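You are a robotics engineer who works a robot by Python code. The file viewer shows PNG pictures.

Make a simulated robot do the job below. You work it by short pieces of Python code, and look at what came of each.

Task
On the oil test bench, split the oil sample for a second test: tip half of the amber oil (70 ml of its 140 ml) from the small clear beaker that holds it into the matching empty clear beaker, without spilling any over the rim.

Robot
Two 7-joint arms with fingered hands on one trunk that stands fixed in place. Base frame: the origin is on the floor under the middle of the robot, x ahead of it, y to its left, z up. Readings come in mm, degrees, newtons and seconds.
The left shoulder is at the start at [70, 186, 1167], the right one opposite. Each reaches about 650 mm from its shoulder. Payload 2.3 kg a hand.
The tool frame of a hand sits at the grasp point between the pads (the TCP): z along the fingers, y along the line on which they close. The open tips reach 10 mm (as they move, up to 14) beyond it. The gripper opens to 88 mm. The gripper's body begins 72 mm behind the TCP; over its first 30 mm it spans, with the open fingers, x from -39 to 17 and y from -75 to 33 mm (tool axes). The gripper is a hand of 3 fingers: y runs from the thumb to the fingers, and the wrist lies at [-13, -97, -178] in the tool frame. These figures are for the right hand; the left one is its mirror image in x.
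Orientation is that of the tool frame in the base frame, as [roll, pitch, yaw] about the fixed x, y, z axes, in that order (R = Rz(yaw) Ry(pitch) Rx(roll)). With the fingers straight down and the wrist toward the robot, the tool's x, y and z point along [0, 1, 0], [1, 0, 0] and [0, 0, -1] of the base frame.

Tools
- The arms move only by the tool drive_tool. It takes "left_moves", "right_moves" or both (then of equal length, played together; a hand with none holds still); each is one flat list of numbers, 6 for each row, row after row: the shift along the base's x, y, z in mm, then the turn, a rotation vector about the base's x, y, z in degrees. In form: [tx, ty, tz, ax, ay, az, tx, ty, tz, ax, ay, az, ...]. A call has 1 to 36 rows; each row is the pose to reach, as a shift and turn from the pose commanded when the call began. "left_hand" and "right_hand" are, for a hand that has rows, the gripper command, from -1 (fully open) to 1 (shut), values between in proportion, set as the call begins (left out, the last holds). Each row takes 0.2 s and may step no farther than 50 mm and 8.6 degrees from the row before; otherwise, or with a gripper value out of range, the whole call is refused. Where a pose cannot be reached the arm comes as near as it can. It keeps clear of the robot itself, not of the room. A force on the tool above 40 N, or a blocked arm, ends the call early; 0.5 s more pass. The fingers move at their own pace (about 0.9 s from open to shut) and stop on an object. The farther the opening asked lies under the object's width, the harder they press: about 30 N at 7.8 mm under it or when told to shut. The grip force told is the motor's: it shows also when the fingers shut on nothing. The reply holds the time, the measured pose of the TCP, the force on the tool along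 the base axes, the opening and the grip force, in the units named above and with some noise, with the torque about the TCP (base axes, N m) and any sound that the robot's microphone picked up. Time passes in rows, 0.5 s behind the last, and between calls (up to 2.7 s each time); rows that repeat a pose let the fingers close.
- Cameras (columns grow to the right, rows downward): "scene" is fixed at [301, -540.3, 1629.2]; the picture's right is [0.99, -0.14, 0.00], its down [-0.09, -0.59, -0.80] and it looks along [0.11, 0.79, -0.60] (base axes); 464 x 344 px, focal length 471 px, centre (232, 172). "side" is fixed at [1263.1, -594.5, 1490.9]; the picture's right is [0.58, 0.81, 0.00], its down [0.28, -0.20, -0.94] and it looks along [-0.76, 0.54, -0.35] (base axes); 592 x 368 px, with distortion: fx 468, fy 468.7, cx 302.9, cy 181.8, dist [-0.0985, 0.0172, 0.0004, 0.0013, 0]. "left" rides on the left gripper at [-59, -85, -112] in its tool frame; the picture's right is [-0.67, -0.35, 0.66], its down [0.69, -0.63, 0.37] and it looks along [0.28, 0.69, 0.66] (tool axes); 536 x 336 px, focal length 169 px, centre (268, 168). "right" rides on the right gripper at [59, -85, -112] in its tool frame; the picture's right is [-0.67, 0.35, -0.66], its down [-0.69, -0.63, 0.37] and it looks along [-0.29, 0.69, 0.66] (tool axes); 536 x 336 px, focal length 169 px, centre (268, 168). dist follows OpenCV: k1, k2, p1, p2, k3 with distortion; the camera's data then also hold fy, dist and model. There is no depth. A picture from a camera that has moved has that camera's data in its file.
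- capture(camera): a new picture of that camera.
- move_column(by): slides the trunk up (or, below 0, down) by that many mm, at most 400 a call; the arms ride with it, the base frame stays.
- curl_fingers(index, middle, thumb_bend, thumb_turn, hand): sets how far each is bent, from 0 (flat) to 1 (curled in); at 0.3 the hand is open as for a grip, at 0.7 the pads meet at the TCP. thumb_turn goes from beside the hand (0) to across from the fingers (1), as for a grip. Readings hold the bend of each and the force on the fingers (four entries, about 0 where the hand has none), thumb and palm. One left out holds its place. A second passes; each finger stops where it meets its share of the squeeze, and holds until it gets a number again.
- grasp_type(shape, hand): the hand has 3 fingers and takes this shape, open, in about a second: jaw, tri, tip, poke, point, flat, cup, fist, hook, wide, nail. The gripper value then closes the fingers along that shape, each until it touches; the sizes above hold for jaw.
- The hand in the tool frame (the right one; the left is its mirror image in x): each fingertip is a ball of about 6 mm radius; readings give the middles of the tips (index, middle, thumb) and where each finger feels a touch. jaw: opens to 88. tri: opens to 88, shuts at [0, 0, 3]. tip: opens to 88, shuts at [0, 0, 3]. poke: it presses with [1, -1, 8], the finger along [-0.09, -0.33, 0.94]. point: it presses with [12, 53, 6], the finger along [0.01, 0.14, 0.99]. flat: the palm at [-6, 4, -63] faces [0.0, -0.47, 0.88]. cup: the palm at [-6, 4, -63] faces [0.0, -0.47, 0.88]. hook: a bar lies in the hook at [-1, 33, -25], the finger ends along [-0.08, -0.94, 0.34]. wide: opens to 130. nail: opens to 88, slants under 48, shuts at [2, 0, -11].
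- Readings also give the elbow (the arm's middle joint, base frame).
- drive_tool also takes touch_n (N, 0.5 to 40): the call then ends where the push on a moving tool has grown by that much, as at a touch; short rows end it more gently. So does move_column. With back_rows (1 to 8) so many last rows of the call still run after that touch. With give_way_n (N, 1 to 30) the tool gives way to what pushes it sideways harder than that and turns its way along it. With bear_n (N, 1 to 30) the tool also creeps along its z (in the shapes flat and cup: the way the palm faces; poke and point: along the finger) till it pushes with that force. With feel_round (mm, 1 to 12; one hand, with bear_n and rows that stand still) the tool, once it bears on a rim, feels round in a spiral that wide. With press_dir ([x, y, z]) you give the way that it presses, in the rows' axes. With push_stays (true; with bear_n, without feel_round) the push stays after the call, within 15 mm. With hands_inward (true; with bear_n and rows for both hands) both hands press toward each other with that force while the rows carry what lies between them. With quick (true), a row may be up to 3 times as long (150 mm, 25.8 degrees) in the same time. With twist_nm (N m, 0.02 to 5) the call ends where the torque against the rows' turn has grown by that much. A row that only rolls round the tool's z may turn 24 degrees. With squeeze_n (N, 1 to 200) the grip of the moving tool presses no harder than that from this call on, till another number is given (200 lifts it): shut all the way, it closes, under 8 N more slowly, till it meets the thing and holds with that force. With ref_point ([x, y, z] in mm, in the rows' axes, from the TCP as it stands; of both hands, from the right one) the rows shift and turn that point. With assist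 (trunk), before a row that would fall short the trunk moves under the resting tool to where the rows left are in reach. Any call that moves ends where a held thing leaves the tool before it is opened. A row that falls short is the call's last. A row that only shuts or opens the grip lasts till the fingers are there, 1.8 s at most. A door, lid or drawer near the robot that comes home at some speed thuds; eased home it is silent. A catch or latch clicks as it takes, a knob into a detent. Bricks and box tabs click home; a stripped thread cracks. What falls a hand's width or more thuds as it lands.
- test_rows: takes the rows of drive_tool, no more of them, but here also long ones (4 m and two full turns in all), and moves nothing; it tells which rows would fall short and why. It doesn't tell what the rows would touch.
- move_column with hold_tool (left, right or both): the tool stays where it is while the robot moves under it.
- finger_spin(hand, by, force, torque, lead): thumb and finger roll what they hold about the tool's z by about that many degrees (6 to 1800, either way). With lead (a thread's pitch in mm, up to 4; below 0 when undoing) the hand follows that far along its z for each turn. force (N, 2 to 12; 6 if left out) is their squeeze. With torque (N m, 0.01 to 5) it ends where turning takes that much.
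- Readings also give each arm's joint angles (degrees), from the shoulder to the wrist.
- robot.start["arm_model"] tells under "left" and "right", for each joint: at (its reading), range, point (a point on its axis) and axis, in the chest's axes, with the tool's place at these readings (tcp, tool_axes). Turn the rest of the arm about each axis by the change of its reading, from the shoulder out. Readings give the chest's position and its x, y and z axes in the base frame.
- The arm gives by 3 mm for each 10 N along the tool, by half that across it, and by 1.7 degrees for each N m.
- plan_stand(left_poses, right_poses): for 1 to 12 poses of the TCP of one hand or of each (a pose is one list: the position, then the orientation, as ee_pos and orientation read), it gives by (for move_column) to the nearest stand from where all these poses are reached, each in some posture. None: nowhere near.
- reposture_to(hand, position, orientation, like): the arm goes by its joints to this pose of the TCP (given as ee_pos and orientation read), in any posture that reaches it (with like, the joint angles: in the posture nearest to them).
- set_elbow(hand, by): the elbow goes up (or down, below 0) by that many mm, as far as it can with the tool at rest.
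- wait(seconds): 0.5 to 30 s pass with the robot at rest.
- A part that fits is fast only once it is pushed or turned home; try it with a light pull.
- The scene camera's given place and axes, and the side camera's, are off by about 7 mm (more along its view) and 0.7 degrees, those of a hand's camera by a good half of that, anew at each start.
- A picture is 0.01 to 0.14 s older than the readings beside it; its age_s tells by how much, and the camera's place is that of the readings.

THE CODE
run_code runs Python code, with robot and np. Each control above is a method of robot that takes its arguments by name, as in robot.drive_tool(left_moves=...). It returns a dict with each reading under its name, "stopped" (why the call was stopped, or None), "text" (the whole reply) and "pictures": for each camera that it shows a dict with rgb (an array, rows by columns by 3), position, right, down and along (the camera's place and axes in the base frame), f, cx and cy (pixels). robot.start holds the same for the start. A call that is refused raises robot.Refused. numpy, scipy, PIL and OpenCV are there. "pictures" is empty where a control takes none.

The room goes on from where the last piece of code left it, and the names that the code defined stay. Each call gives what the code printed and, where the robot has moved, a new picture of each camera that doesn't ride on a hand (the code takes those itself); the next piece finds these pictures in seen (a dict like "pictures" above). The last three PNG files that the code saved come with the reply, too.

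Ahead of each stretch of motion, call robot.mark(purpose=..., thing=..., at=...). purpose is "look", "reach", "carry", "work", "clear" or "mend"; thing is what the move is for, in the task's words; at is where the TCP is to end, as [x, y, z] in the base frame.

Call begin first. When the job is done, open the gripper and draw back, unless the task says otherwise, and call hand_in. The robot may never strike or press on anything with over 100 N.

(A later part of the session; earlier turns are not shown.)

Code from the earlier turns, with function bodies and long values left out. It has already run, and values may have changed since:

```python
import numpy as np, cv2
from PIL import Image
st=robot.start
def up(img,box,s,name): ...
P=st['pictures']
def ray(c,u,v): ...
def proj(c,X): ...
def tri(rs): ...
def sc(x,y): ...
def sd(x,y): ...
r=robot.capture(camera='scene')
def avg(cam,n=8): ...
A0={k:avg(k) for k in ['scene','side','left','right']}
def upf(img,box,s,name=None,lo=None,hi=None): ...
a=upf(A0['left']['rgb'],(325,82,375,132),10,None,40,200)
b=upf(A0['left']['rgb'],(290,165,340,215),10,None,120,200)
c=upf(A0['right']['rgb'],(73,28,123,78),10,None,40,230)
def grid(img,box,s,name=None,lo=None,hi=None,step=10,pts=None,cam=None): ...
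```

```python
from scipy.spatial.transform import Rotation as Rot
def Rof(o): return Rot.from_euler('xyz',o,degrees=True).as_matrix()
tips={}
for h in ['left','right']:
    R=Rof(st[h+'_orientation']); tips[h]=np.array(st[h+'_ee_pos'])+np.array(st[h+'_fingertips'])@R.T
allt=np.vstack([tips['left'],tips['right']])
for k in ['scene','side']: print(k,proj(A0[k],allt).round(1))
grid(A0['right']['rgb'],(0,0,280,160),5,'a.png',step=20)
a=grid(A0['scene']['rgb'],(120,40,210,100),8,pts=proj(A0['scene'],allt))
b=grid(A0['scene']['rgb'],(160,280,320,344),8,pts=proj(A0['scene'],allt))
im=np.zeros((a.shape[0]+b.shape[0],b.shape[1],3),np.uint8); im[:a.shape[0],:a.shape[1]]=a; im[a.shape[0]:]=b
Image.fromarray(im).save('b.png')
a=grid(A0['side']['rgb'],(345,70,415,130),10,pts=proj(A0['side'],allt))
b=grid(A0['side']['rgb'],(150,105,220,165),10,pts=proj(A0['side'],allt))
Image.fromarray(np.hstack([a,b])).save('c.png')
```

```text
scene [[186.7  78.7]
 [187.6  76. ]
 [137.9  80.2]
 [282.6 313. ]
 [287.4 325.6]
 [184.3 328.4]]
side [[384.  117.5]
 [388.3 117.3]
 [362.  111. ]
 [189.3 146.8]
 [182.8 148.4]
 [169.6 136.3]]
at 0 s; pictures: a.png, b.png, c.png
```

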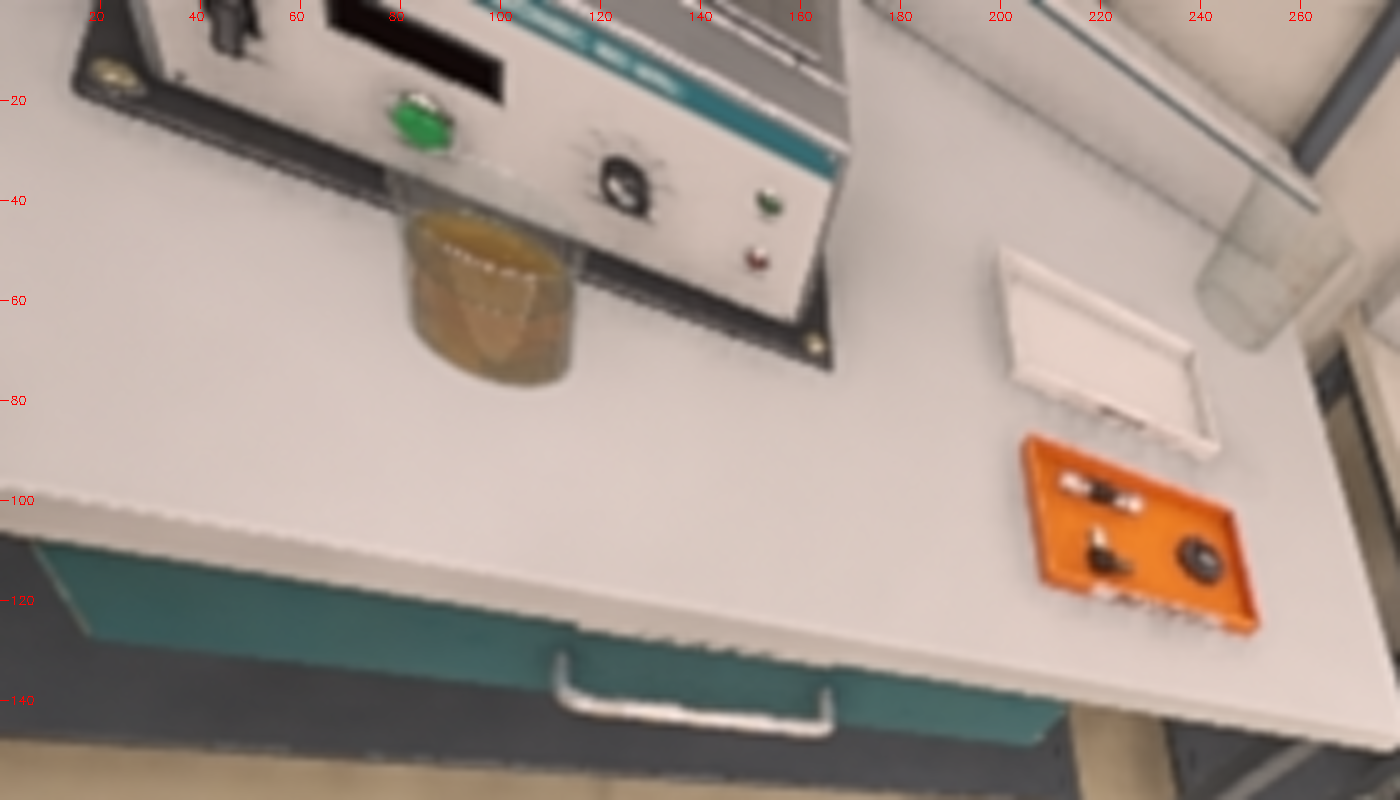

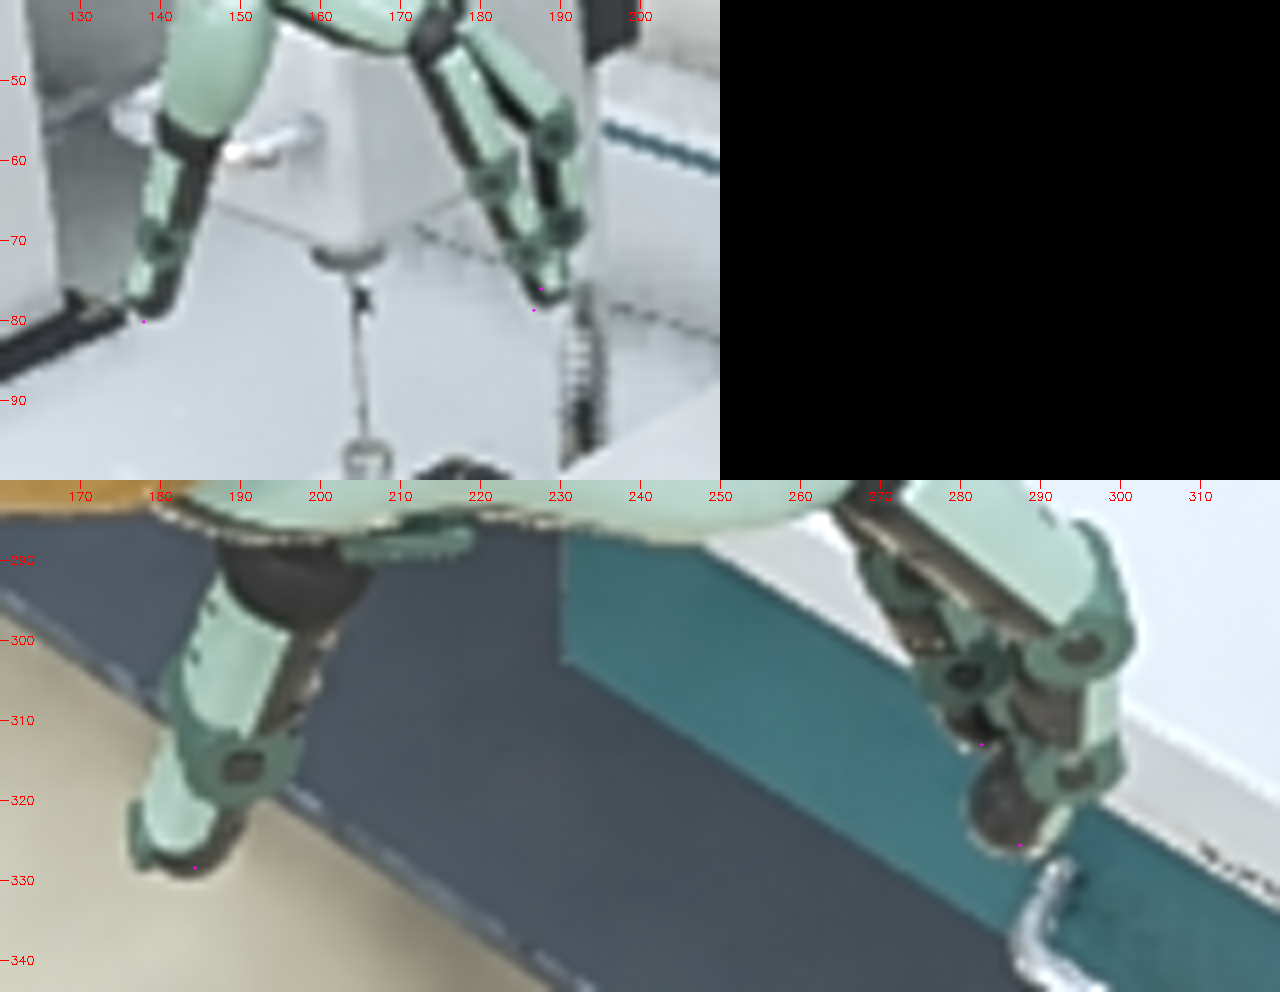

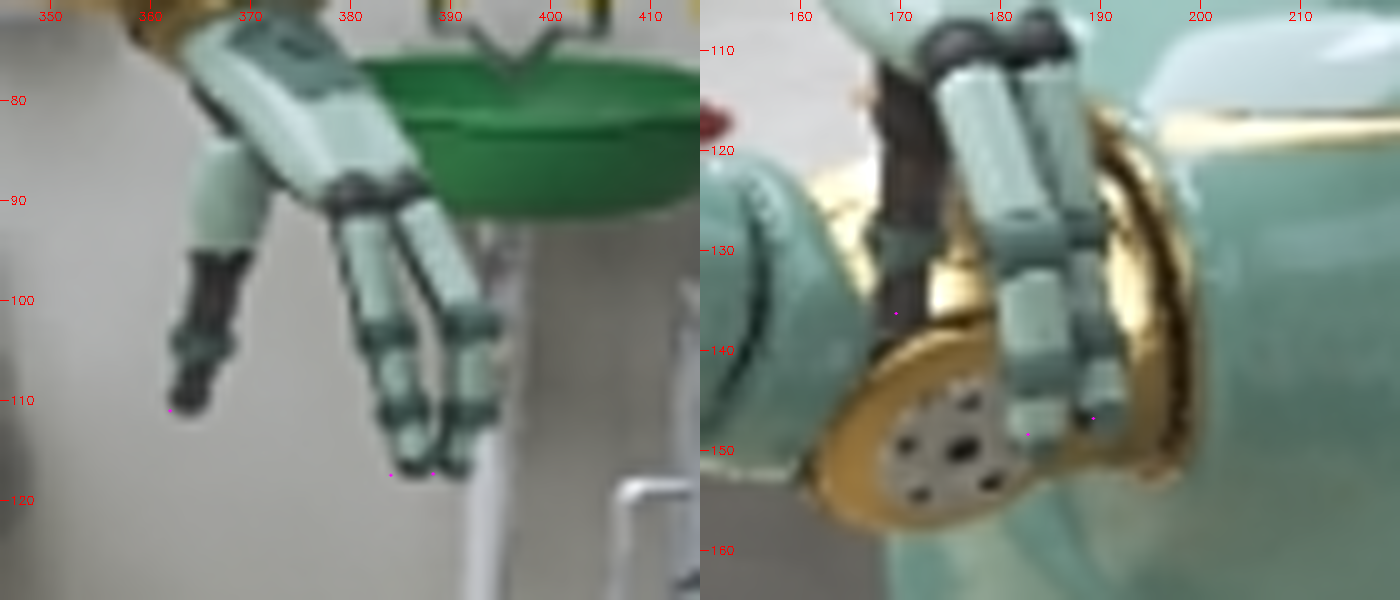

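```python
from scipy.optimize import least_squares
S=lambda x,y:('scene',100+x/4,70+y/4)
D=lambda x,y:('side',340+x/5,130+y/5)
L=lambda x,y:('left',200+x/4,y/4)
Rr=lambda x,y:('right',x/5,y/5)
obs={
'uFL':[S(741,561),D(419,654),L(489,610),Rr(113,76)],
'uFR':[S(1175,768),D(465,975),L(529,346),Rr(815,344)],
'uBR':[S(1339,508),D(1133,1026)],
'vFR':[S(442,406),D(408,461),L(430,914)],
'vFL':[S(82,236),D(380,265)],
'red':[S(1124,675),D(475,845),L(499,351),Rr(757,259)],
'grn':[S(1138,619),D(485,765),L(479,320),Rr(769,202)],
'btn':[S(888,575),D(438,681),L(482,484),Rr(421,126)],
'knob':[S(1072,342),D(708,497),L(306,386)],
'uTL':[S(782,386),D(465,439),L(400,520)],
'uTR':[S(1215,569),D(518,698),L(451,252),Rr(846,152)],
'uBTR':[S(1370,356),D(1122,738)],
'wcap':[S(170,353),D(192,275),L(587,1191)],
'ring':[S(273,241),L(270,1237)],
'vbTL':[S(362,121),D(556,204),L(152,1106)],
'vbTR':[S(526,183),D(592,280)],
'vbBTR':[S(621,121),D(777,285)],
'vbBL':[S(322,303),L(336,1123)],
'spin':[S(263,115),D(528,187),L(154,1268)],
'tray':[D(104,1155),L(566,226),Rr(1029,437)],
'uknob':[S(1012,613),D(430,727),L(497,389),Rr(628,191)],
'tog':[S(793,534),D(410,607),L(485,539)],
}
known=[('scene',tips['left'][2],(120+151/8,40+298/8)),('scene',tips['left'][0],(120+546/8,40+287/8)),
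('scene',tips['right'][2],(160+188/8,280+(836-480)/8)),('scene',tips['right'][1],(160+1010/8,280+(812-480)/8)),
('side',tips['left'][2],(345+189/10,70+395/10)),('side',tips['left'][0],(345+414/10,70+457/10)),('side',tips['left'][1],(345+455/10,70+456/10)),
('side',tips['right'][1],(150+(1037-700)/10,105+420/10)),('side',tips['right'][0],(150+(1103-700)/10,105+402/10))]
def adj(c,p,local=False):
    c=dict(c); M=np.array([c['right'],c['down'],c['along']]).T
    U,_,Vt=np.linalg.svd(M); M=U@Vt
    c['position']=np.array(c['position'])+M@p[:3]
    M=M@Rot.from_rotvec(np.radians(p[3:6])).as_matrix()
    c['right'],c['down'],c['along']=M.T
    return c
cams=['scene','side','left','right']; names=list(obs)
X0=np.array([tri([ray(A0[k],u,v) for k,u,v in obs[n]])[0] for n in names])
sig={'scene':[4,4,7,.45,.45,.45],'side':[4,4,7,.45,.45,.45],'left':[2.5,2.5,4,.3,.3,.3],'right':[2.5,2.5,4,.3,.3,.3]}
def res(p,verbose=False):
    C={k:adj(A0[k],p[6*i:6*i+6]) for i,k in enumerate(cams)}
    X=p[24:].reshape(-1,3); r=[]
    for n,x in zip(names,X):
        for k,u,v in obs[n]:
            e=proj(C[k],x)[0]-(u,v); r+=list(e/0.4)
            if verbose and np.abs(e).max()>0.6: print(n,k,e.round(2))
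    for k,x,uv in known:
        e=proj(C[k],x)[0]-uv; r+=list(e/(0.7 if k=='side' else 1.0))
        if verbose: print('tip',k,e.round(2))
    for i,k in enumerate(cams): r+=list(p[6*i:6*i+6]/sig[k])
    zs=[X[names.index(n)][2] for n in ['uFL','uFR','uBR','vFR','vFL']]
    r+=list((np.array(zs)-np.mean(zs))/1.0)
    return np.array(r)
sol=least_squares(res,np.r_[np.zeros(24),X0.ravel()],loss='soft_l1')
res(sol.x,True)
corr={k:sol.x[6*i:6*i+6] for i,k in enumerate(cams)}
for k in cams: print(k,corr[k].round(2))
LM=dict(zip(names,sol.x[24:].reshape(-1,3)))
for n in names: print(n,LM[n].round(1))
C0={k:adj(A0[k],corr[k]) for k in cams}
```

```text
uTL left [-0.87  0.04]
vbTL side [ 1.27 -0.17]
vbTL left [ 1.07 -0.14]
tray side [59.18 -0.07]
tray left [ 2.05 -2.58]
tray right [-2.09  0.55]
uknob scene [-0.17  0.78]
uknob side [ 0.79 -0.33]
tog left [-0.62 -0.14]
tip scene [-0.14 -0.18]
tip scene [-0.84  0.27]
tip scene [ 0.24 -1.18]
tip scene [-0.1  -0.01]
tip side [ 0.29 -0.1 ]
tip side [0.04 0.02]
tip side [ 0.21 -0.01]
tip side [-0.31  0.13]
tip side [-0.31  0.31]
scene [-1.8   2.38 -2.72 -0.14  0.15 -0.58]
side [ 1.66  2.36  8.89 -0.02 -0.32  0.17]
left [-4.24  1.12 -5.87  0.33  0.32 -0.36]
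right [ 0.63 -1.27  0.96  0.    0.1   0.39]
uFL [555.3 295.1 862. ]
uFR [751.1 100.5 862. ]
uBR [945.6 296.3 862.2]
vFR [390.2 473.9 862.6]
vFL [138.5 726.3 862.2]
red [726.4 131.9 902.7]
grn [726.  132.6 942.6]
btn [623.2 227.3 901.9]
knob [ 726.2  270.8 1027.4]
uTL [569.3 295.7 992.2]
uTR [749.8 115.8 991.6]
uBTR [919.7 281.3 993.9]
wcap [216.4 446.7 940.3]
ring [283.4 704.6 859.6]
vbTL [352.3 653.2 986.6]
vbTR [456.6 548.3 987.9]
vbBTR [534.8 622.4 991.1]
vbBL [317.4 618.  857.6]
spin [283.9 704.  968.2]
tray [819.1 -15.8 875. ]
uknob [671.3 165.3 922.4]
tog [574.2 260.4 909.8]
at 0 s; pictures: none, as the robot has not moved
```

```python
obs['tray']=obs['tray'][1:]; obs['vbTL']=[obs['vbTL'][0],obs['vbTL'][2]]
X0=np.array([tri([ray(A0[k],u,v) for k,u,v in obs[n]])[0] for n in names])
sol=least_squares(res,np.r_[np.zeros(24),X0.ravel()],loss='soft_l1')
res(sol.x,True)
corr={k:sol.x[6*i:6*i+6] for i,k in enumerate(cams)}
for k in cams: print(k,corr[k].round(2))
LM=dict(zip(names,sol.x[24:].reshape(-1,3)))
for n in names: print(n,LM[n].round(1))
C0={k:adj(A0[k],corr[k]) for k in cams}
def circ(c,r,n=180,R=np.eye(3)):
    t=np.linspace(0,2*np.pi,n,endpoint=False)
    return np.array(c)+np.stack([r*np.cos(t),r*np.sin(t),0*t],1)@R.T
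# outline picks
sF=lambda x,y:('scene',292+x/12,210+y/12); sE=lambda x,y:('scene',215+(x-600)/12,150+y/12)
dF=lambda x,y:('side',373+x/12,242+y/12); dE=lambda x,y:('side',395+(x-600)/12,198+y/12)
lF=lambda x,y:('left',325+x/10,82+y/10); lE=lambda x,y:('left',290+(x-500)/10,165+y/10); rF=lambda x,y:('right',73+(x-1000)/10,28+y/10)
picks={
('F','bot'):[sF(104,510),sF(140,578),sF(210,620),sF(290,633),sF(370,615),sF(425,565),dF(127,535),dF(190,595),dF(280,616),dF(370,603),dF(425,565),lF(215,427),lF(290,405),lF(350,350),lF(362,315),rF(1105,385),rF(1200,460),rF(1320,488),rF(1400,460)],
('F','rim'):[sF(138,165),sF(195,97),sF(503,262),dF(131,190),dF(190,133),dF(280,118),dF(400,143),dF(469,210),lF(245,88),lF(170,108)],
('F','lvl'):[sF(200,222),sF(300,210),sF(400,245),sF(280,440),sF(200,415),dF(200,260),dF(290,253),dF(380,275),dF(290,402),dF(200,380),lF(250,168),lF(170,205),rF(1200,143),rF(1320,185)],
('E','bot'):[sE(738,535),sE(790,592),sE(880,615),sE(970,595),sE(1030,540),dE(735,495),dE(790,545),dE(880,563),dE(960,550),lE(909,280),lE(880,355),lE(800,388),lE(875,205)],
('E','rim'):[sE(727,225),sE(790,160),sE(890,132),sE(1000,165),sE(1056,230),dE(747,200),dE(800,165),dE(900,155),dE(1000,185),lE(572,230),lE(610,125),lE(700,90),lE(610,295)],
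}
def res2(p):
    fx,fy,ex,ey,zb,zr,zl,ro,rr,rl=p; r=[]
    for (b,w),pk in picks.items():
        xy=(fx,fy) if b=='F' else (ex,ey)
        z,rad={'bot':(zb,ro),'rim':(zr,rr),'lvl':(zl,rl)}[w]
        pts=circ([*xy,z],rad,1440)
        for k,u,v in pk:
            q=proj(C0[k],pts); d=np.linalg.norm(q-(u,v),axis=1); i=d.argmin()
            t=q[(i+1)%1440]-q[i-1]; t/=np.linalg.norm(t)
            e=q[i]-(u,v); r.append(t[0]*e[1]-t[1]*e[0])
    return np.array(r)
s2=least_squares(res2,[590,158,454,385,853,931,905,31,33,30],diff_step=1e-4)
print(s2.x.round(2),np.std(s2.fun))
bk=s2.x
```

```text
uTL left [-0.77  0.05]
tray left [-0.81 -0.36]
tray right [-0.42  0.65]
uknob scene [-0.14  0.71]
uknob side [ 1.05 -0.32]
tip scene [-0.11 -0.2 ]
tip scene [-0.8   0.25]
tip scene [ 0.24 -1.1 ]
tip scene [-0.04  0.06]
tip side [ 0.23 -0.15]
tip side [-0.02 -0.03]
tip side [ 0.14 -0.06]
tip side [-0.22  0.16]
tip side [-0.23  0.33]
scene [-1.69  2.38 -2.47 -0.14  0.13 -0.57]
side [ 1.68  2.2   8.1  -0.04 -0.32  0.19]
left [-2.89  0.69 -6.5   0.2   0.11 -0.34]
right [ 0.55 -1.48  0.73  0.01  0.09  0.35]
uFL [555.2 295.9 861.3]
uFR [751.3 101.3 861.2]
uBR [945.8 297.  861.4]
vFR [390.  474.8 861.8]
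vFL [138.1 727.2 861.5]
red [726.6 132.6 902. ]
grn [726.1 133.3 942. ]
btn [623.2 228.  901.3]
knob [ 726.3  271.4 1027. ]
uTL [569.3 296.2 991.7]
uTR [749.9 116.4 991. ]
uBTR [919.9 282.  993.2]
wcap [215.9 447.1 939.8]
ring [282.9 708.1 857.3]
vbTL [354.5 662.5 981.7]
vbTR [456.5 549.  987.4]
vbBTR [534.7 623.2 990.6]
vbBL [317.  620.1 856.1]
spin [283.2 706.3 967.2]
tray [842.7 -12.8 860.6]
uknob [671.6 166.2 921.8]
tog [574.1 261.  909.3]
[590.11 155.8  453.04 382.89 854.27 931.57 901.93  30.79  33.48  29.84] 0.30762645260356636
at 0 s; pictures: none, as the robot has not moved
```

```python
am=st['arm_model']['left']
q0=np.array(am['at']); lo,hi=np.array(am['range']).T
PT=np.array(am['point']); AX=np.array(am['axis']); AX/=np.linalg.norm(AX,axis=1)[:,None]
T0p=np.array(am['tcp']); T0R=np.array(am['tool_axes']).T
chest0=np.array(st['chest position']); chestR=np.array(st['chest axes']).T
def fk(q,dz=0):
    R=np.eye(3); t=np.zeros(3); pts=[]; axs=[]
    for i in range(7):
        p=R@PT[i]+t; a=R@AX[i]; pts.append(p); axs.append(a)
        Ri=Rot.from_rotvec(a*np.radians(q[i]-q0[i])).as_matrix()
        R=Ri@R; t=Ri@(t-p)+p
    c=chest0+[0,0,dz]
    return chestR@(R@T0p+t)+c, chestR@R@T0R, np.array(pts)@chestR.T+c, np.array(axs)@chestR.T
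p,R,pts,_=fk(q0); print(p.round(1),R.round(3),pts.round(0),(R.T@(pts[5]-p)).round(1))
def ik(p,R,qi,dz=0,qpref=None,w=0.02):
    qp=qi if qpref is None else qpref
    def f(q):
        pp,RR,_,_=fk(q,dz)
        return np.r_[pp-p,np.degrees(Rot.from_matrix(RR@R.T).as_rotvec())*3,w*(q-qp)]
    s=least_squares(f,np.clip(qi,lo+3.1,hi-3.1),bounds=(lo+3,hi-3))
    return s.x,np.linalg.norm(s.fun[:6])
def Rz(a): return Rot.from_euler('z',a,degrees=True).as_matrix()
def Ry(a): return Rot.from_euler('y',a,degrees=True).as_matrix()
Rside=np.array([[0,0,-1],[0,1,0],[1,0,0]],float).T
def Rg(phi,pitch): return Rz(phi)@Ry(pitch)@Rside
def tiltR(az,th):
    d=np.array([np.cos(np.radians(az)),np.sin(np.radians(az)),0]); return Rot.from_rotvec(np.cross([0,0,1],d)*np.radians(th)).as_matrix()
F=np.array([590.1,155.8,853.5]); E=np.array([453.0,382.9,853.5])
def onz(c,u,v,z):
    o,d=ray(c,u,v); return o+d*(z-o[2])/d[2]
for uv in [(409,30),(411,160),(413,300)]:
    x=onz(C0['left'],*uv,853.5); print('edge b',(x[0]+x[1])*.7071)
qn=np.array([30,25,0,75,0,0,0.])
for dz in [0,-80]:
  for phi in [-30,-15,0]:
    for pitch in [20,30]:
        q,e=ik(F+[0,0,40],Rg(phi,pitch),qn,dz)
        _,_,pts,_=fk(q,dz)
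        print(dz,phi,pitch,q.round(0),round(e,1),'elb',pts[3].round(0),'wr',pts[5].round(0))
```

```text
[ 283.8  352.2 1207.2] [[ 0.     1.     0.002]
 [ 1.    -0.     0.001]
 [ 0.001  0.002 -1.   ]] [[  70.  132. 1167.]
 [  70.  186. 1167.]
 [  97.  170. 1228.]
 [ 162.  154. 1375.]
 [ 177.  222. 1392.]
 [ 186.  365. 1385.]
 [ 220.  365. 1341.]] [  12.8  -96.8 -177.8]
edge b 379.7093644379138
edge b 380.6999449808094
edge b 381.55509545708816
0 -30 20 [76. 20. 47. 66. -7. 56. 36.] 0.0 elb [ 281.  247. 1099.] wr [393. 158. 942.]
0 -30 30 [84. 19. 42. 70.  8. 52. 25.] 0.0 elb [ 289.  244. 1125.] wr [403. 152. 971.]
0 -15 20 [76.  8. 43. 59. 14. 67. 34.] 0.0 elb [ 288.  202. 1096.] wr [399. 107. 942.]
0 -15 30 [83.  8. 41. 62. 27. 63. 23.] 0.0 elb [ 295.  202. 1121.] wr [410. 104. 971.]
0 0 20 [70. -6. 41. 35. 33. 70. 27.] 0.0 elb [ 277.  146. 1075.] wr [419.  59. 942.]
0 0 30 [76. -4. 44. 41. 42. 69. 16.] 0.0 elb [ 287.  154. 1096.] wr [430.  59. 971.]
-80 -30 20 [90. 29. 51. 85.  1. 60. 24.] 0.0 elb [ 280.  280. 1074.] wr [393. 158. 942.]
-80 -30 30 [100.  24.  42.  86.  17.  55.  16.] 0.0 elb [ 285.  265. 1107.] wr [403. 152. 971.]
-80 -15 20 [91. 17. 48. 79. 18. 74. 26.] 0.0 elb [ 295.  235. 1076.] wr [399. 107. 942.]
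-80 -15 30 [99. 13. 43. 79. 34. 67. 18.] 0.0 elb [ 296.  224. 1105.] wr [410. 104. 971.]
-80 0 20 [89.  4. 48. 64. 35. 82. 25.] 0.0 elb [ 299.  184. 1066.] wr [419.  59. 942.]
-80 0 30 [94.  3. 47. 64. 47. 77. 14.] 0.0 elb [ 300.  182. 1086.] wr [430.  59. 971.]
at 0 s; pictures: none, as the robot has not moved
```

```python
print('zero',[x.round(0) for x in (fk(np.zeros(7))[0],fk(np.zeros(7))[2])])
rng=np.random.default_rng(0)
def family(p,R,dz,n=40):
    out=[]
    for i in range(n):
        qi=lo+(hi-lo)*rng.random(7)
        q,e=ik(p,R,qi,dz,w=0.002)
        if e<0.5 and all(np.abs(q-o).max()>15 for o in out): out.append(q)
    return sorted(out,key=lambda q:q[2])
G=Rg(-25,25)
for q in family(F+[0,0,40],G,0):
    pts=fk(q)[2]; print(q.round(0),'elb',pts[3].round(0),'margin',np.minimum(q-lo,hi-q).min().round(0))
def pourpose(G,yaw,az,th,lip,hg=40,H=78,rl=31):
    # beaker turned by yaw about z, then tilted by th toward azimuth az; lip is lowest rim point
    d=np.array([np.cos(np.radians(az)),np.sin(np.radians(az)),0])
    T=tiltR(az,th); p=lip+T@(-rl*d+[0,0,hg-H])
    return p,T@Rz(yaw)@G
for yaw,az in [(20,-60),(35,-45),(35,-65),(50,-40),(35,-10),(20,-95),(20,85)]:
    d=np.array([np.cos(np.radians(az)),np.sin(np.radians(az)),0])
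    q=np.array([80,30,45,70,0,55,30.])
    for th in [0,40,63]:
        p,R=pourpose(G,yaw,az,th,E+[0,0,100]-12*d)
        q,e=ik(p,R,q,0); pts=fk(q)[2]
        print(yaw,az,th,q.round(0),round(e,1),'elb',pts[3].round(0),'wr',pts[5].round(0),'cam',(p+R@[-59,-85,-112]).round(0))
```

```text
zero [array([ 41., 173., 526.]), array([[  70.,  132., 1167.],
       [  70.,  186., 1167.],
       [  70.,  186., 1098.],
       [  47.,  186.,  938.],
       [  70.,  186.,  870.],
       [  70.,  186.,  727.],
       [  70.,  186.,  672.]])]
[  88.  -20.  -20.   67. -143.  -43. -102.] elb [ 287.  115. 1137.] margin 3.0
[ 88. -20. -20.  67.  37.  43.  78.] elb [ 287.  115. 1137.] margin 3.0
[  90.  -10.   -2.   67. -150.  -49. -115.] elb [ 296.  148. 1143.] margin 13.0
[90. -7.  3. 67. 27. 51. 61.] elb [ 297.  159. 1143.] margin 16.0
[  88.    4.   20.   67. -161.  -55. -132.] elb [ 298.  194. 1136.] margin 3.0
[79. 17. 48. 67.  5. 59. 27.] elb [ 286.  239. 1107.] margin 40.0
[69. 23. 67. 67. -4. 59. 14.] elb [ 272.  256. 1081.] margin 46.0
[ 61.  25.  84.  67. -12.  58.   4.] elb [ 258.  262. 1059.] margin 48.0
[ 48.  24. 108.  67. 158. -54. 169.] elb [ 236.  258. 1025.] margin 3.0
[ 33.  14. 140.  67. -34.  45. -32.] elb [208. 228. 988.] margin 7.0
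20 -60 0 [ 87.  75.  40. 105. -18.  65.  31.] 0.0 elb [ 142.  403. 1146.] wr [257. 338. 979.] cam [ 348.  342. 1016.]
20 -60 40 [ 98.  72.  34. 111.  -9.  82. -11.] 0.0 elb [ 155.  400. 1160.] wr [ 271.  314. 1003.] cam [ 369.  306. 1005.]
20 -60 63 [101.  65.  30. 111.  -6.  94. -30.] 0.0 elb [ 178.  389. 1168.] wr [ 282.  296. 1007.] cam [377. 291. 987.]
35 -45 0 [ 87.  64.  40. 108.   0.  85.  34.] 0.0 elb [ 182.  386. 1144.] wr [275. 289. 979.] cam [ 362.  316. 1016.]
35 -45 40 [ 99.  57.  32. 110.  14.  99.  -2.] 0.0 elb [ 206.  371. 1168.] wr [ 295.  270. 1003.] cam [ 391.  287. 1005.]
35 -45 63 [102.  49.  28. 108.  21. 106. -19.] 0.0 elb [ 230.  351. 1179.] wr [ 310.  255. 1007.] cam [404. 275. 987.]
35 -65 0 [ 88.  63.  40. 104.   1.  81.  34.] 0.0 elb [ 185.  384. 1144.] wr [288. 298. 979.] cam [ 374.  325. 1016.]
35 -65 40 [ 89.  53.  30. 100.   3. 101.   9.] 0.0 elb [ 217.  361. 1145.] wr [293. 287. 961.] cam [388. 295. 982.]
35 -65 63 [ 89.  46.  23.  96.   3. 110.  -4.] 0.0 elb [ 235.  345. 1144.] wr [293. 286. 948.] cam [391. 290. 954.]
50 -40 0 [ 85.  54.  45. 102.  19.  96.  39.] 0.0 elb [ 217.  360. 1137.] wr [310. 252. 979.] cam [ 387.  301. 1016.]
50 -40 40 [ 91.  45.  36. 100.  29. 110.   8.] 0.0 elb [ 243.  337. 1152.] wr [325. 240. 982.] cam [415. 277. 993.]
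50 -40 63 [ 96.  34.  24.  96.  39. 112.  -6.] 0.0 elb [ 267.  305. 1166.] wr [333. 233. 977.] cam [424. 270. 970.]
35 -10 0 [ 86.  62.  40. 113.   1.  92.  36.] 0.0 elb [ 188.  382. 1141.] wr [264. 266. 979.] cam [ 350.  293. 1016.]
35 -10 40 [106.  64.  44. 116.  37.  95. -15.] 0.0 elb [ 186.  384. 1184.] wr [ 315.  257. 1072.] cam [ 407.  283. 1049.]
35 -10 63 [109.  53.  48. 102.  56. 101. -40.] 0.0 elb [ 217.  359. 1201.] wr [ 369.  247. 1103.] cam [ 445.  277. 1048.]
20 -95 0 [ 88.  70.  40.  98. -15.  61.  33.] 0.0 elb [ 162.  396. 1146.] wr [282. 344. 979.] cam [ 373.  348. 1016.]
20 -95 40 [ 79.  58.  35.  86. -24.  89.  20.] 0.0 elb [ 196.  373. 1123.] wr [282. 343. 931.] cam [371. 320. 967.]
20 -95 63 [ 74.  52.  31.  75. -28. 101.  12.] 0.0 elb [ 209.  359. 1105.] wr [284. 357. 906.] cam [371. 321. 934.]
20 85 0 [ 87.  58.  39. 111.  -7.  83.  32.] 0.0 elb [ 202.  373. 1142.] wr [275. 258. 979.] cam [ 366.  262. 1016.]
20 85 40 [101.  80.  47. 119.  15.  46.  28.] 0.0 elb [ 128.  408. 1162.] wr [ 279.  304. 1055.] cam [ 371.  329. 1076.]
20 85 63 [106.  89.  51. 113.  51.  27.   6.] 0.0 elb [  97.  414. 1159.] wr [ 283.  350. 1079.] cam [ 376.  381. 1085.]
at 0 s; pictures: none, as the robot has not moved
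```

```python
G=Rg(-22,25)
pg=F+[0,0,40]
pre=pg-110*G[:,2]
print(pre)
qpre,e=ik(pre,G,np.array([75,35,48,95,-5,55,27.])); print(qpre.round(0),e)
for s in np.linspace(0,1,11):
    q=q0+(qpre-q0)*s; p,R,pts,_=fk(q)
    print(round(s,1),p.round(0),'z',R[:,2].round(2),'elb',pts[3].round(0),'wr',pts[5].round(0))
def rows_from(p0,R0,poses):
    out=[]
    for p,R in poses: out+=list(np.array(p)-p0)+list(np.degrees(Rot.from_matrix(R@R0.T).as_rotvec()))
    return [float(x) for x in out]
p0=np.array(st['left_ee_pos']); R0=Rof(st['left_orientation'])
rv=Rot.from_matrix(G@R0.T).as_rotvec(); print(np.degrees(np.linalg.norm(rv)))
N=16
poses=[(p0+(pre-p0)*s,Rot.from_rotvec(rv*s).as_matrix()@R0) for s in np.linspace(0,1,N+1)[1:]]
poses+=[(pre+(pg-pre)*s,G) for s in np.linspace(0,1,5)[1:]]
r=robot.test_rows(left_moves=rows_from(p0,R0,poses)); print(r)
q=q0.copy()
for p,R in poses:
    q,e=ik(p,R,q); print(q.round(0),round(e,1),fk(q)[2][3].round(0))
```

```text
[497.66546579 193.145976   939.98800879]
[ 86.  41.  51. 111.  -2.  83.  21.] 0.00673024088463999
0.0 [ 284.  352. 1207.] z [ 0.  0. -1.] elb [ 162.  154. 1375.] wr [ 186.  365. 1385.]
0.1 [ 345.  316. 1155.] z [ 0.03 -0.15 -0.99] elb [ 193.  175. 1361.] wr [ 248.  376. 1323.]
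0.2 [ 389.  270. 1106.] z [ 0.07 -0.34 -0.94] elb [ 220.  194. 1341.] wr [ 291.  373. 1252.]
0.3 [ 419.  221. 1069.] z [ 0.12 -0.53 -0.84] elb [ 242.  212. 1317.] wr [ 317.  356. 1180.]
0.4 [ 442.  178. 1043.] z [ 0.21 -0.69 -0.7 ] elb [ 259.  230. 1290.] wr [ 327.  329. 1115.]
0.5 [ 461.  148. 1028.] z [ 0.33 -0.78 -0.54] elb [ 271.  246. 1262.] wr [ 326.  296. 1063.]
0.6 [ 478.  134. 1016.] z [ 0.47 -0.79 -0.39] elb [ 277.  261. 1234.] wr [ 319.  259. 1025.]
0.7 [ 493.  134. 1003.] z [ 0.62 -0.72 -0.3 ] elb [ 278.  277. 1206.] wr [ 311.  224. 1003.]
0.8 [502. 148. 986.] z [ 0.75 -0.6  -0.28] elb [ 274.  291. 1181.] wr [305. 195. 994.]
0.9 [504. 169. 964.] z [ 0.82 -0.46 -0.33] elb [ 266.  306. 1158.] wr [304. 175. 995.]
1.0 [498. 193. 940.] z [ 0.84 -0.34 -0.42] elb [ 254.  321. 1138.] wr [ 307.  166. 1004.]
91.33610974391465
{'stopped': None, 'text': 'every row is in reach\nleft fingertips at the last pose, as now bent (base frame): [[611.0, 200.0, 897.0], [606.0, 203.0, 884.0], [571.0, 109.0, 892.0]]', 'every row is in reach': '', 'left fingertips at the last pose, as now bent (base frame)': [[611.0, 200.0, 897.0], [606.0, 203.0, 884.0], [571.0, 109.0, 892.0]], 'pictures': {}}
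[ 155.  -15.  -83.  110. -113.   82.   94.] 0.0 [ 170.  148. 1370.]
[ 153.  -17.  -81.  116. -107.   79.   95.] 0.0 [ 176.  143. 1366.]
[ 151.  -18.  -78.  121. -101.   77.   95.] 0.0 [ 182.  138. 1362.]
[150. -19. -74. 126. -94.  74.  96.] 0.0 [ 189.  134. 1357.]
[147. -19. -71. 130. -85.  72.  95.] 0.0 [ 197.  131. 1351.]
[145. -20. -66. 134. -76.  71.  95.] 0.0 [ 205.  128. 1343.]
[143. -20. -60. 137. -66.  70.  94.] 0.0 [ 214.  127. 1336.]
[140. -20. -54. 139. -54.  69.  94.] 0.0 [ 223.  125. 1327.]
[137. -20. -47. 140. -43.  69.  93.] 0.0 [ 233.  124. 1317.]
[133. -20. -40. 140. -31.  69.  93.] 0.0 [ 243.  122. 1304.]
[129. -20. -34. 138. -19.  69.  93.] 0.0 [ 252.  120. 1291.]
[125. -20. -28. 135.  -8.  69.  94.] 0.0 [ 261.  118. 1276.]
[121. -20. -22. 131.   2.  68.  94.] 0.0 [ 268.  116. 1260.]
[116. -20. -17. 125.  11.  68.  93.] 0.0 [ 275.  114. 1244.]
[112. -20. -14. 119.  19.  67.  93.] 0.0 [ 280.  113. 1227.]
[107. -20. -11. 111.  27.  66.  91.] 0.0 [ 284.  112. 1208.]
[103. -20. -11. 101.  29.  61.  87.] 0.0 [ 286.  112. 1195.]
[ 99. -20. -11.  91.  32.  56.  83.] 0.0 [ 288.  114. 1180.]
[ 95. -19. -12.  80.  36.  50.  77.] 0.0 [ 289.  117. 1161.]
[ 89. -18. -13.  66.  41.  45.  69.] 0.0 [ 289.  122. 1139.]
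at 0 s; pictures: scene, side
```

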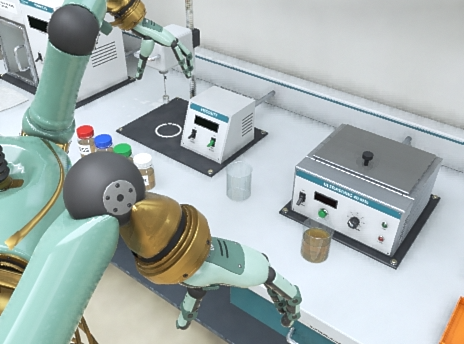

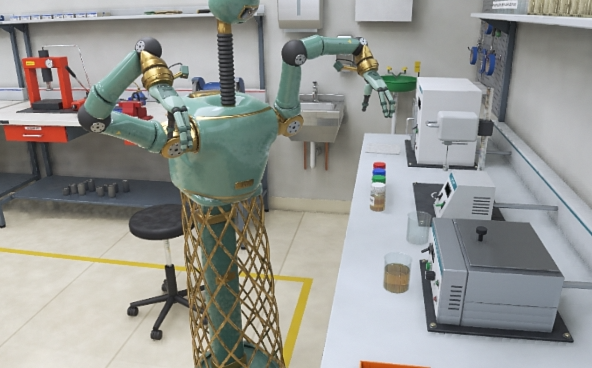

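```python
HG=37
pg=F+[0,0,HG]; pre=pg-110*G[:,2]+[0,0,5]
qpre,e=ik(pre,G,np.array([70,40,60,95,-10,55,20.])); print(qpre.round(0),e)
eul=lambda R:[float(x) for x in Rot.from_matrix(R).as_euler('xyz',degrees=True)]
fl=lambda v:[float(x) for x in v]
robot.mark(purpose='reach',thing='the beaker with the amber oil',at=fl(pg))
r=robot.reposture_to(hand='left',position=fl(pre),orientation=eul(G),like=fl(qpre))
print(r['text'])
A1={k:avg(k) for k in ['scene','side','left']}
c=adj(A1['left'],corr['left'])
pts=np.vstack([circ([*F[:2],854.3],30.8,40),circ([*F[:2],931.6],33.5,40),circ([*F[:2],902],29.8,40)]+[LM[n] for n in names])
grid(c['rgb'],(0,0,536,336),3,'a.png',step=50,pts=[p for p in proj(c,pts) if abs(p).max()<1000]);
```

```text
[ 77.  45.  63. 111.  -6.  83.  13.] 0.007123085028288154
t: 4.5
left_ee_pos: [497.3, 194.1, 941.8]
left_orientation: [180.0, 64.9, 158.2]
left_wrist_force: [0.3, 0.3, -0.1]
left_ft_torque: [0.0, 0.02, 0.0]
left_grip_width: 87.8
left_gripper_force: 0.0
left_shape: jaw
left_bend: [0.3, 0.3, 0.3, 0.97]
left_finger forces: [0.0, 0.0, 0.1, 0.0, 0.1, 0.0]
left_fingertips: [[-5.1, 48.1, 1.6], [9.0, 50.9, 2.5], [-0.2, -50.0, 0.4]]
left_joint angles: [79.3, 44.6, 59.5, 112.3, -5.4, 83.8, 15.2]
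left_elbow: [242.9, 329.3, 1124.2]
right_ee_pos: [344.3, -262.5, 1235.5]
right_orientation: [-179.8, -0.1, 90.0]
right_wrist_force: [-0.7, -0.1, 0.5]
right_ft_torque: [0.02, 0.0, 0.03]
right_grip_width: 87.5
right_gripper_force: 0.2
right_shape: jaw
right_bend: [0.3, 0.3, 0.3, 0.97]
right_finger forces: [0.0, 0.0, 0.0, 0.0, 0.0, 0.0]
right_fingertips: [[5.1, 48.9, 2.1], [-9.5, 50.3, 2.6], [0.0, -49.7, 0.4]]
right_joint angles: [149.3, 64.8, 84.5, 101.7, 102.3, 102.3, -142.1]
right_elbow: [131.4, -386.5, 1267.1]
trunk travel left (down, up): [-725.0, 115.0]
chest position: [4.3, -0.5, 1169.6]
chest axes: [[1.0, 0.0, -0.004], [0.0, 1.0, 0.0006], [0.004, -0.0006, 1.0]]
at 5 s; pictures: scene, side, a.png
```

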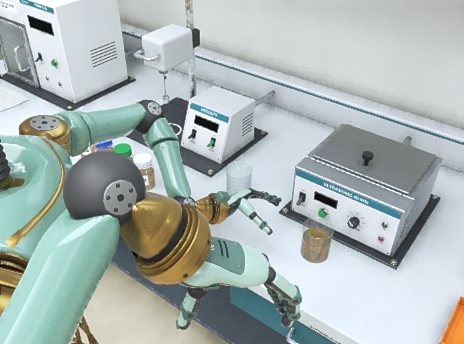

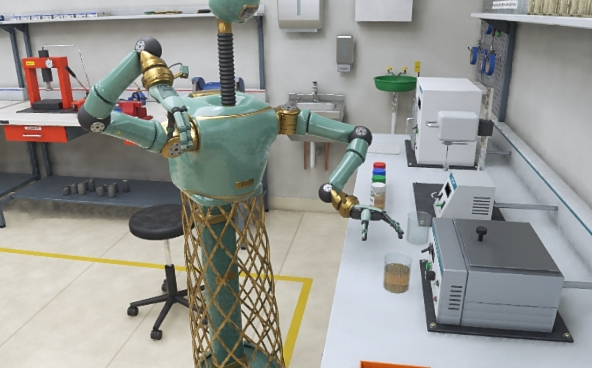

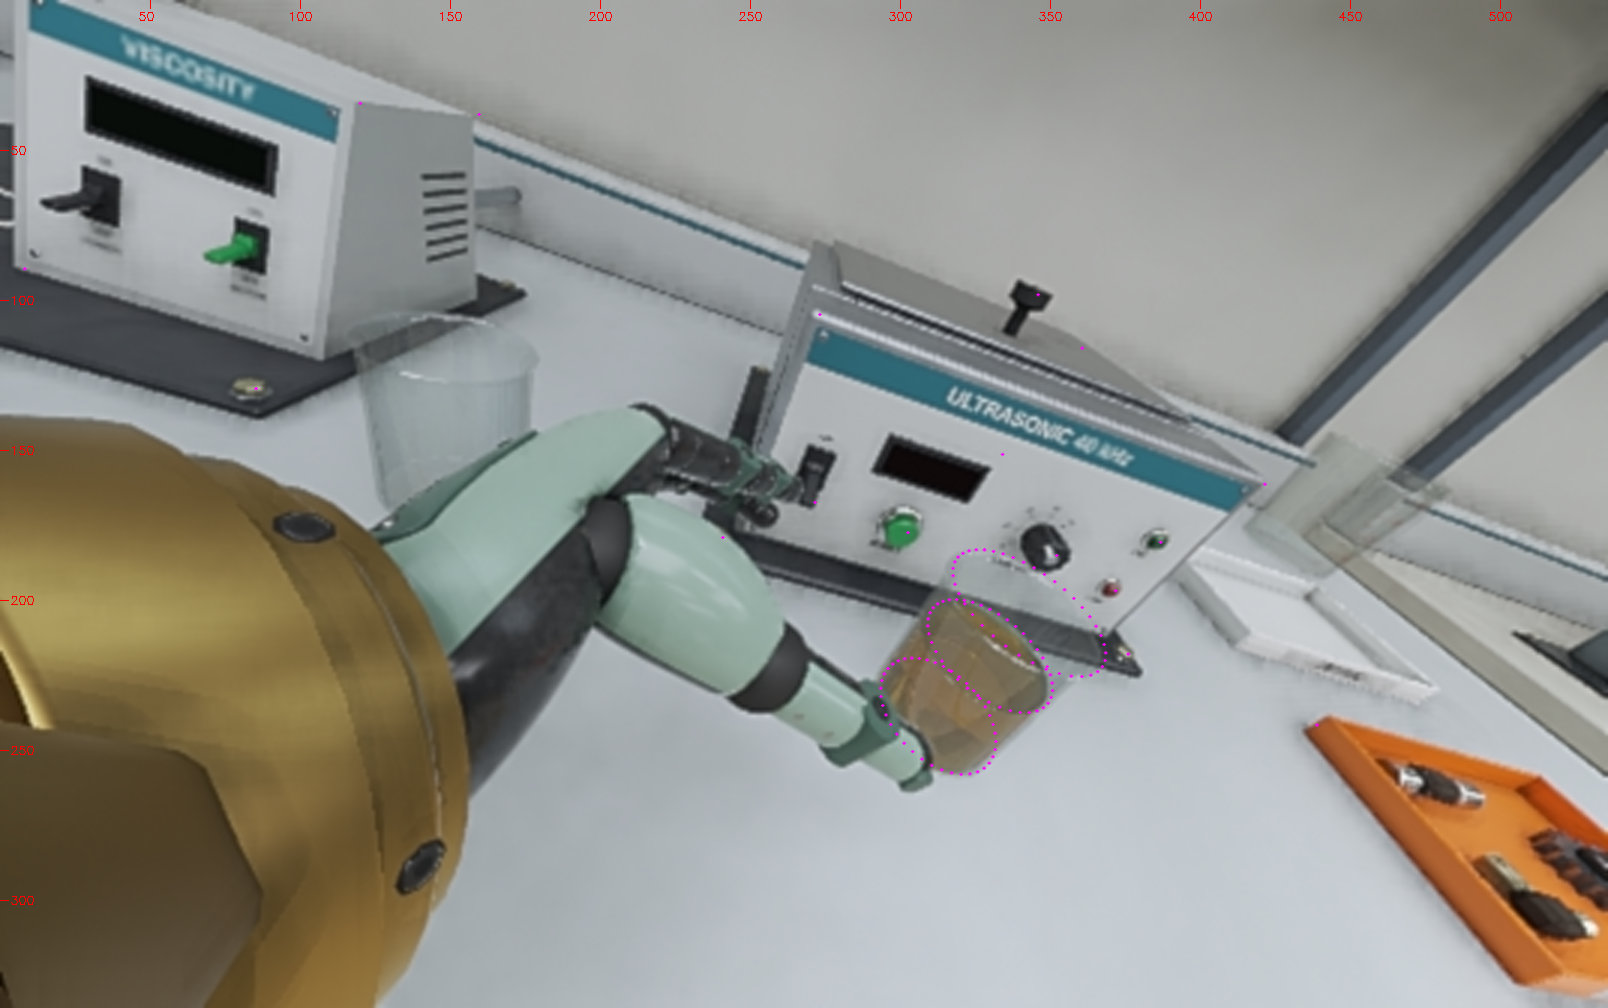

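```python
r1=r
grid(A1['left']['rgb'],(255,130,435,270),8,'a.png',step=20)
grid(A1['left']['rgb'],(60,20,200,180),8,'b.png',step=20)
tp=np.array(r['left_ee_pos'])+np.array(r['left_fingertips'])@Rof(r['left_orientation']).T
a=grid(A1['scene']['rgb'],(230,180,290,240),12,pts=proj(C0['scene'],tp))
b=grid(A1['side']['rgb'],(350,195,410,255),12,pts=proj(C0['side'],tp))
Image.fromarray(np.hstack([a,b])).save('c.png')
```

```text
at 5 s; pictures: a.png, b.png, c.png
```

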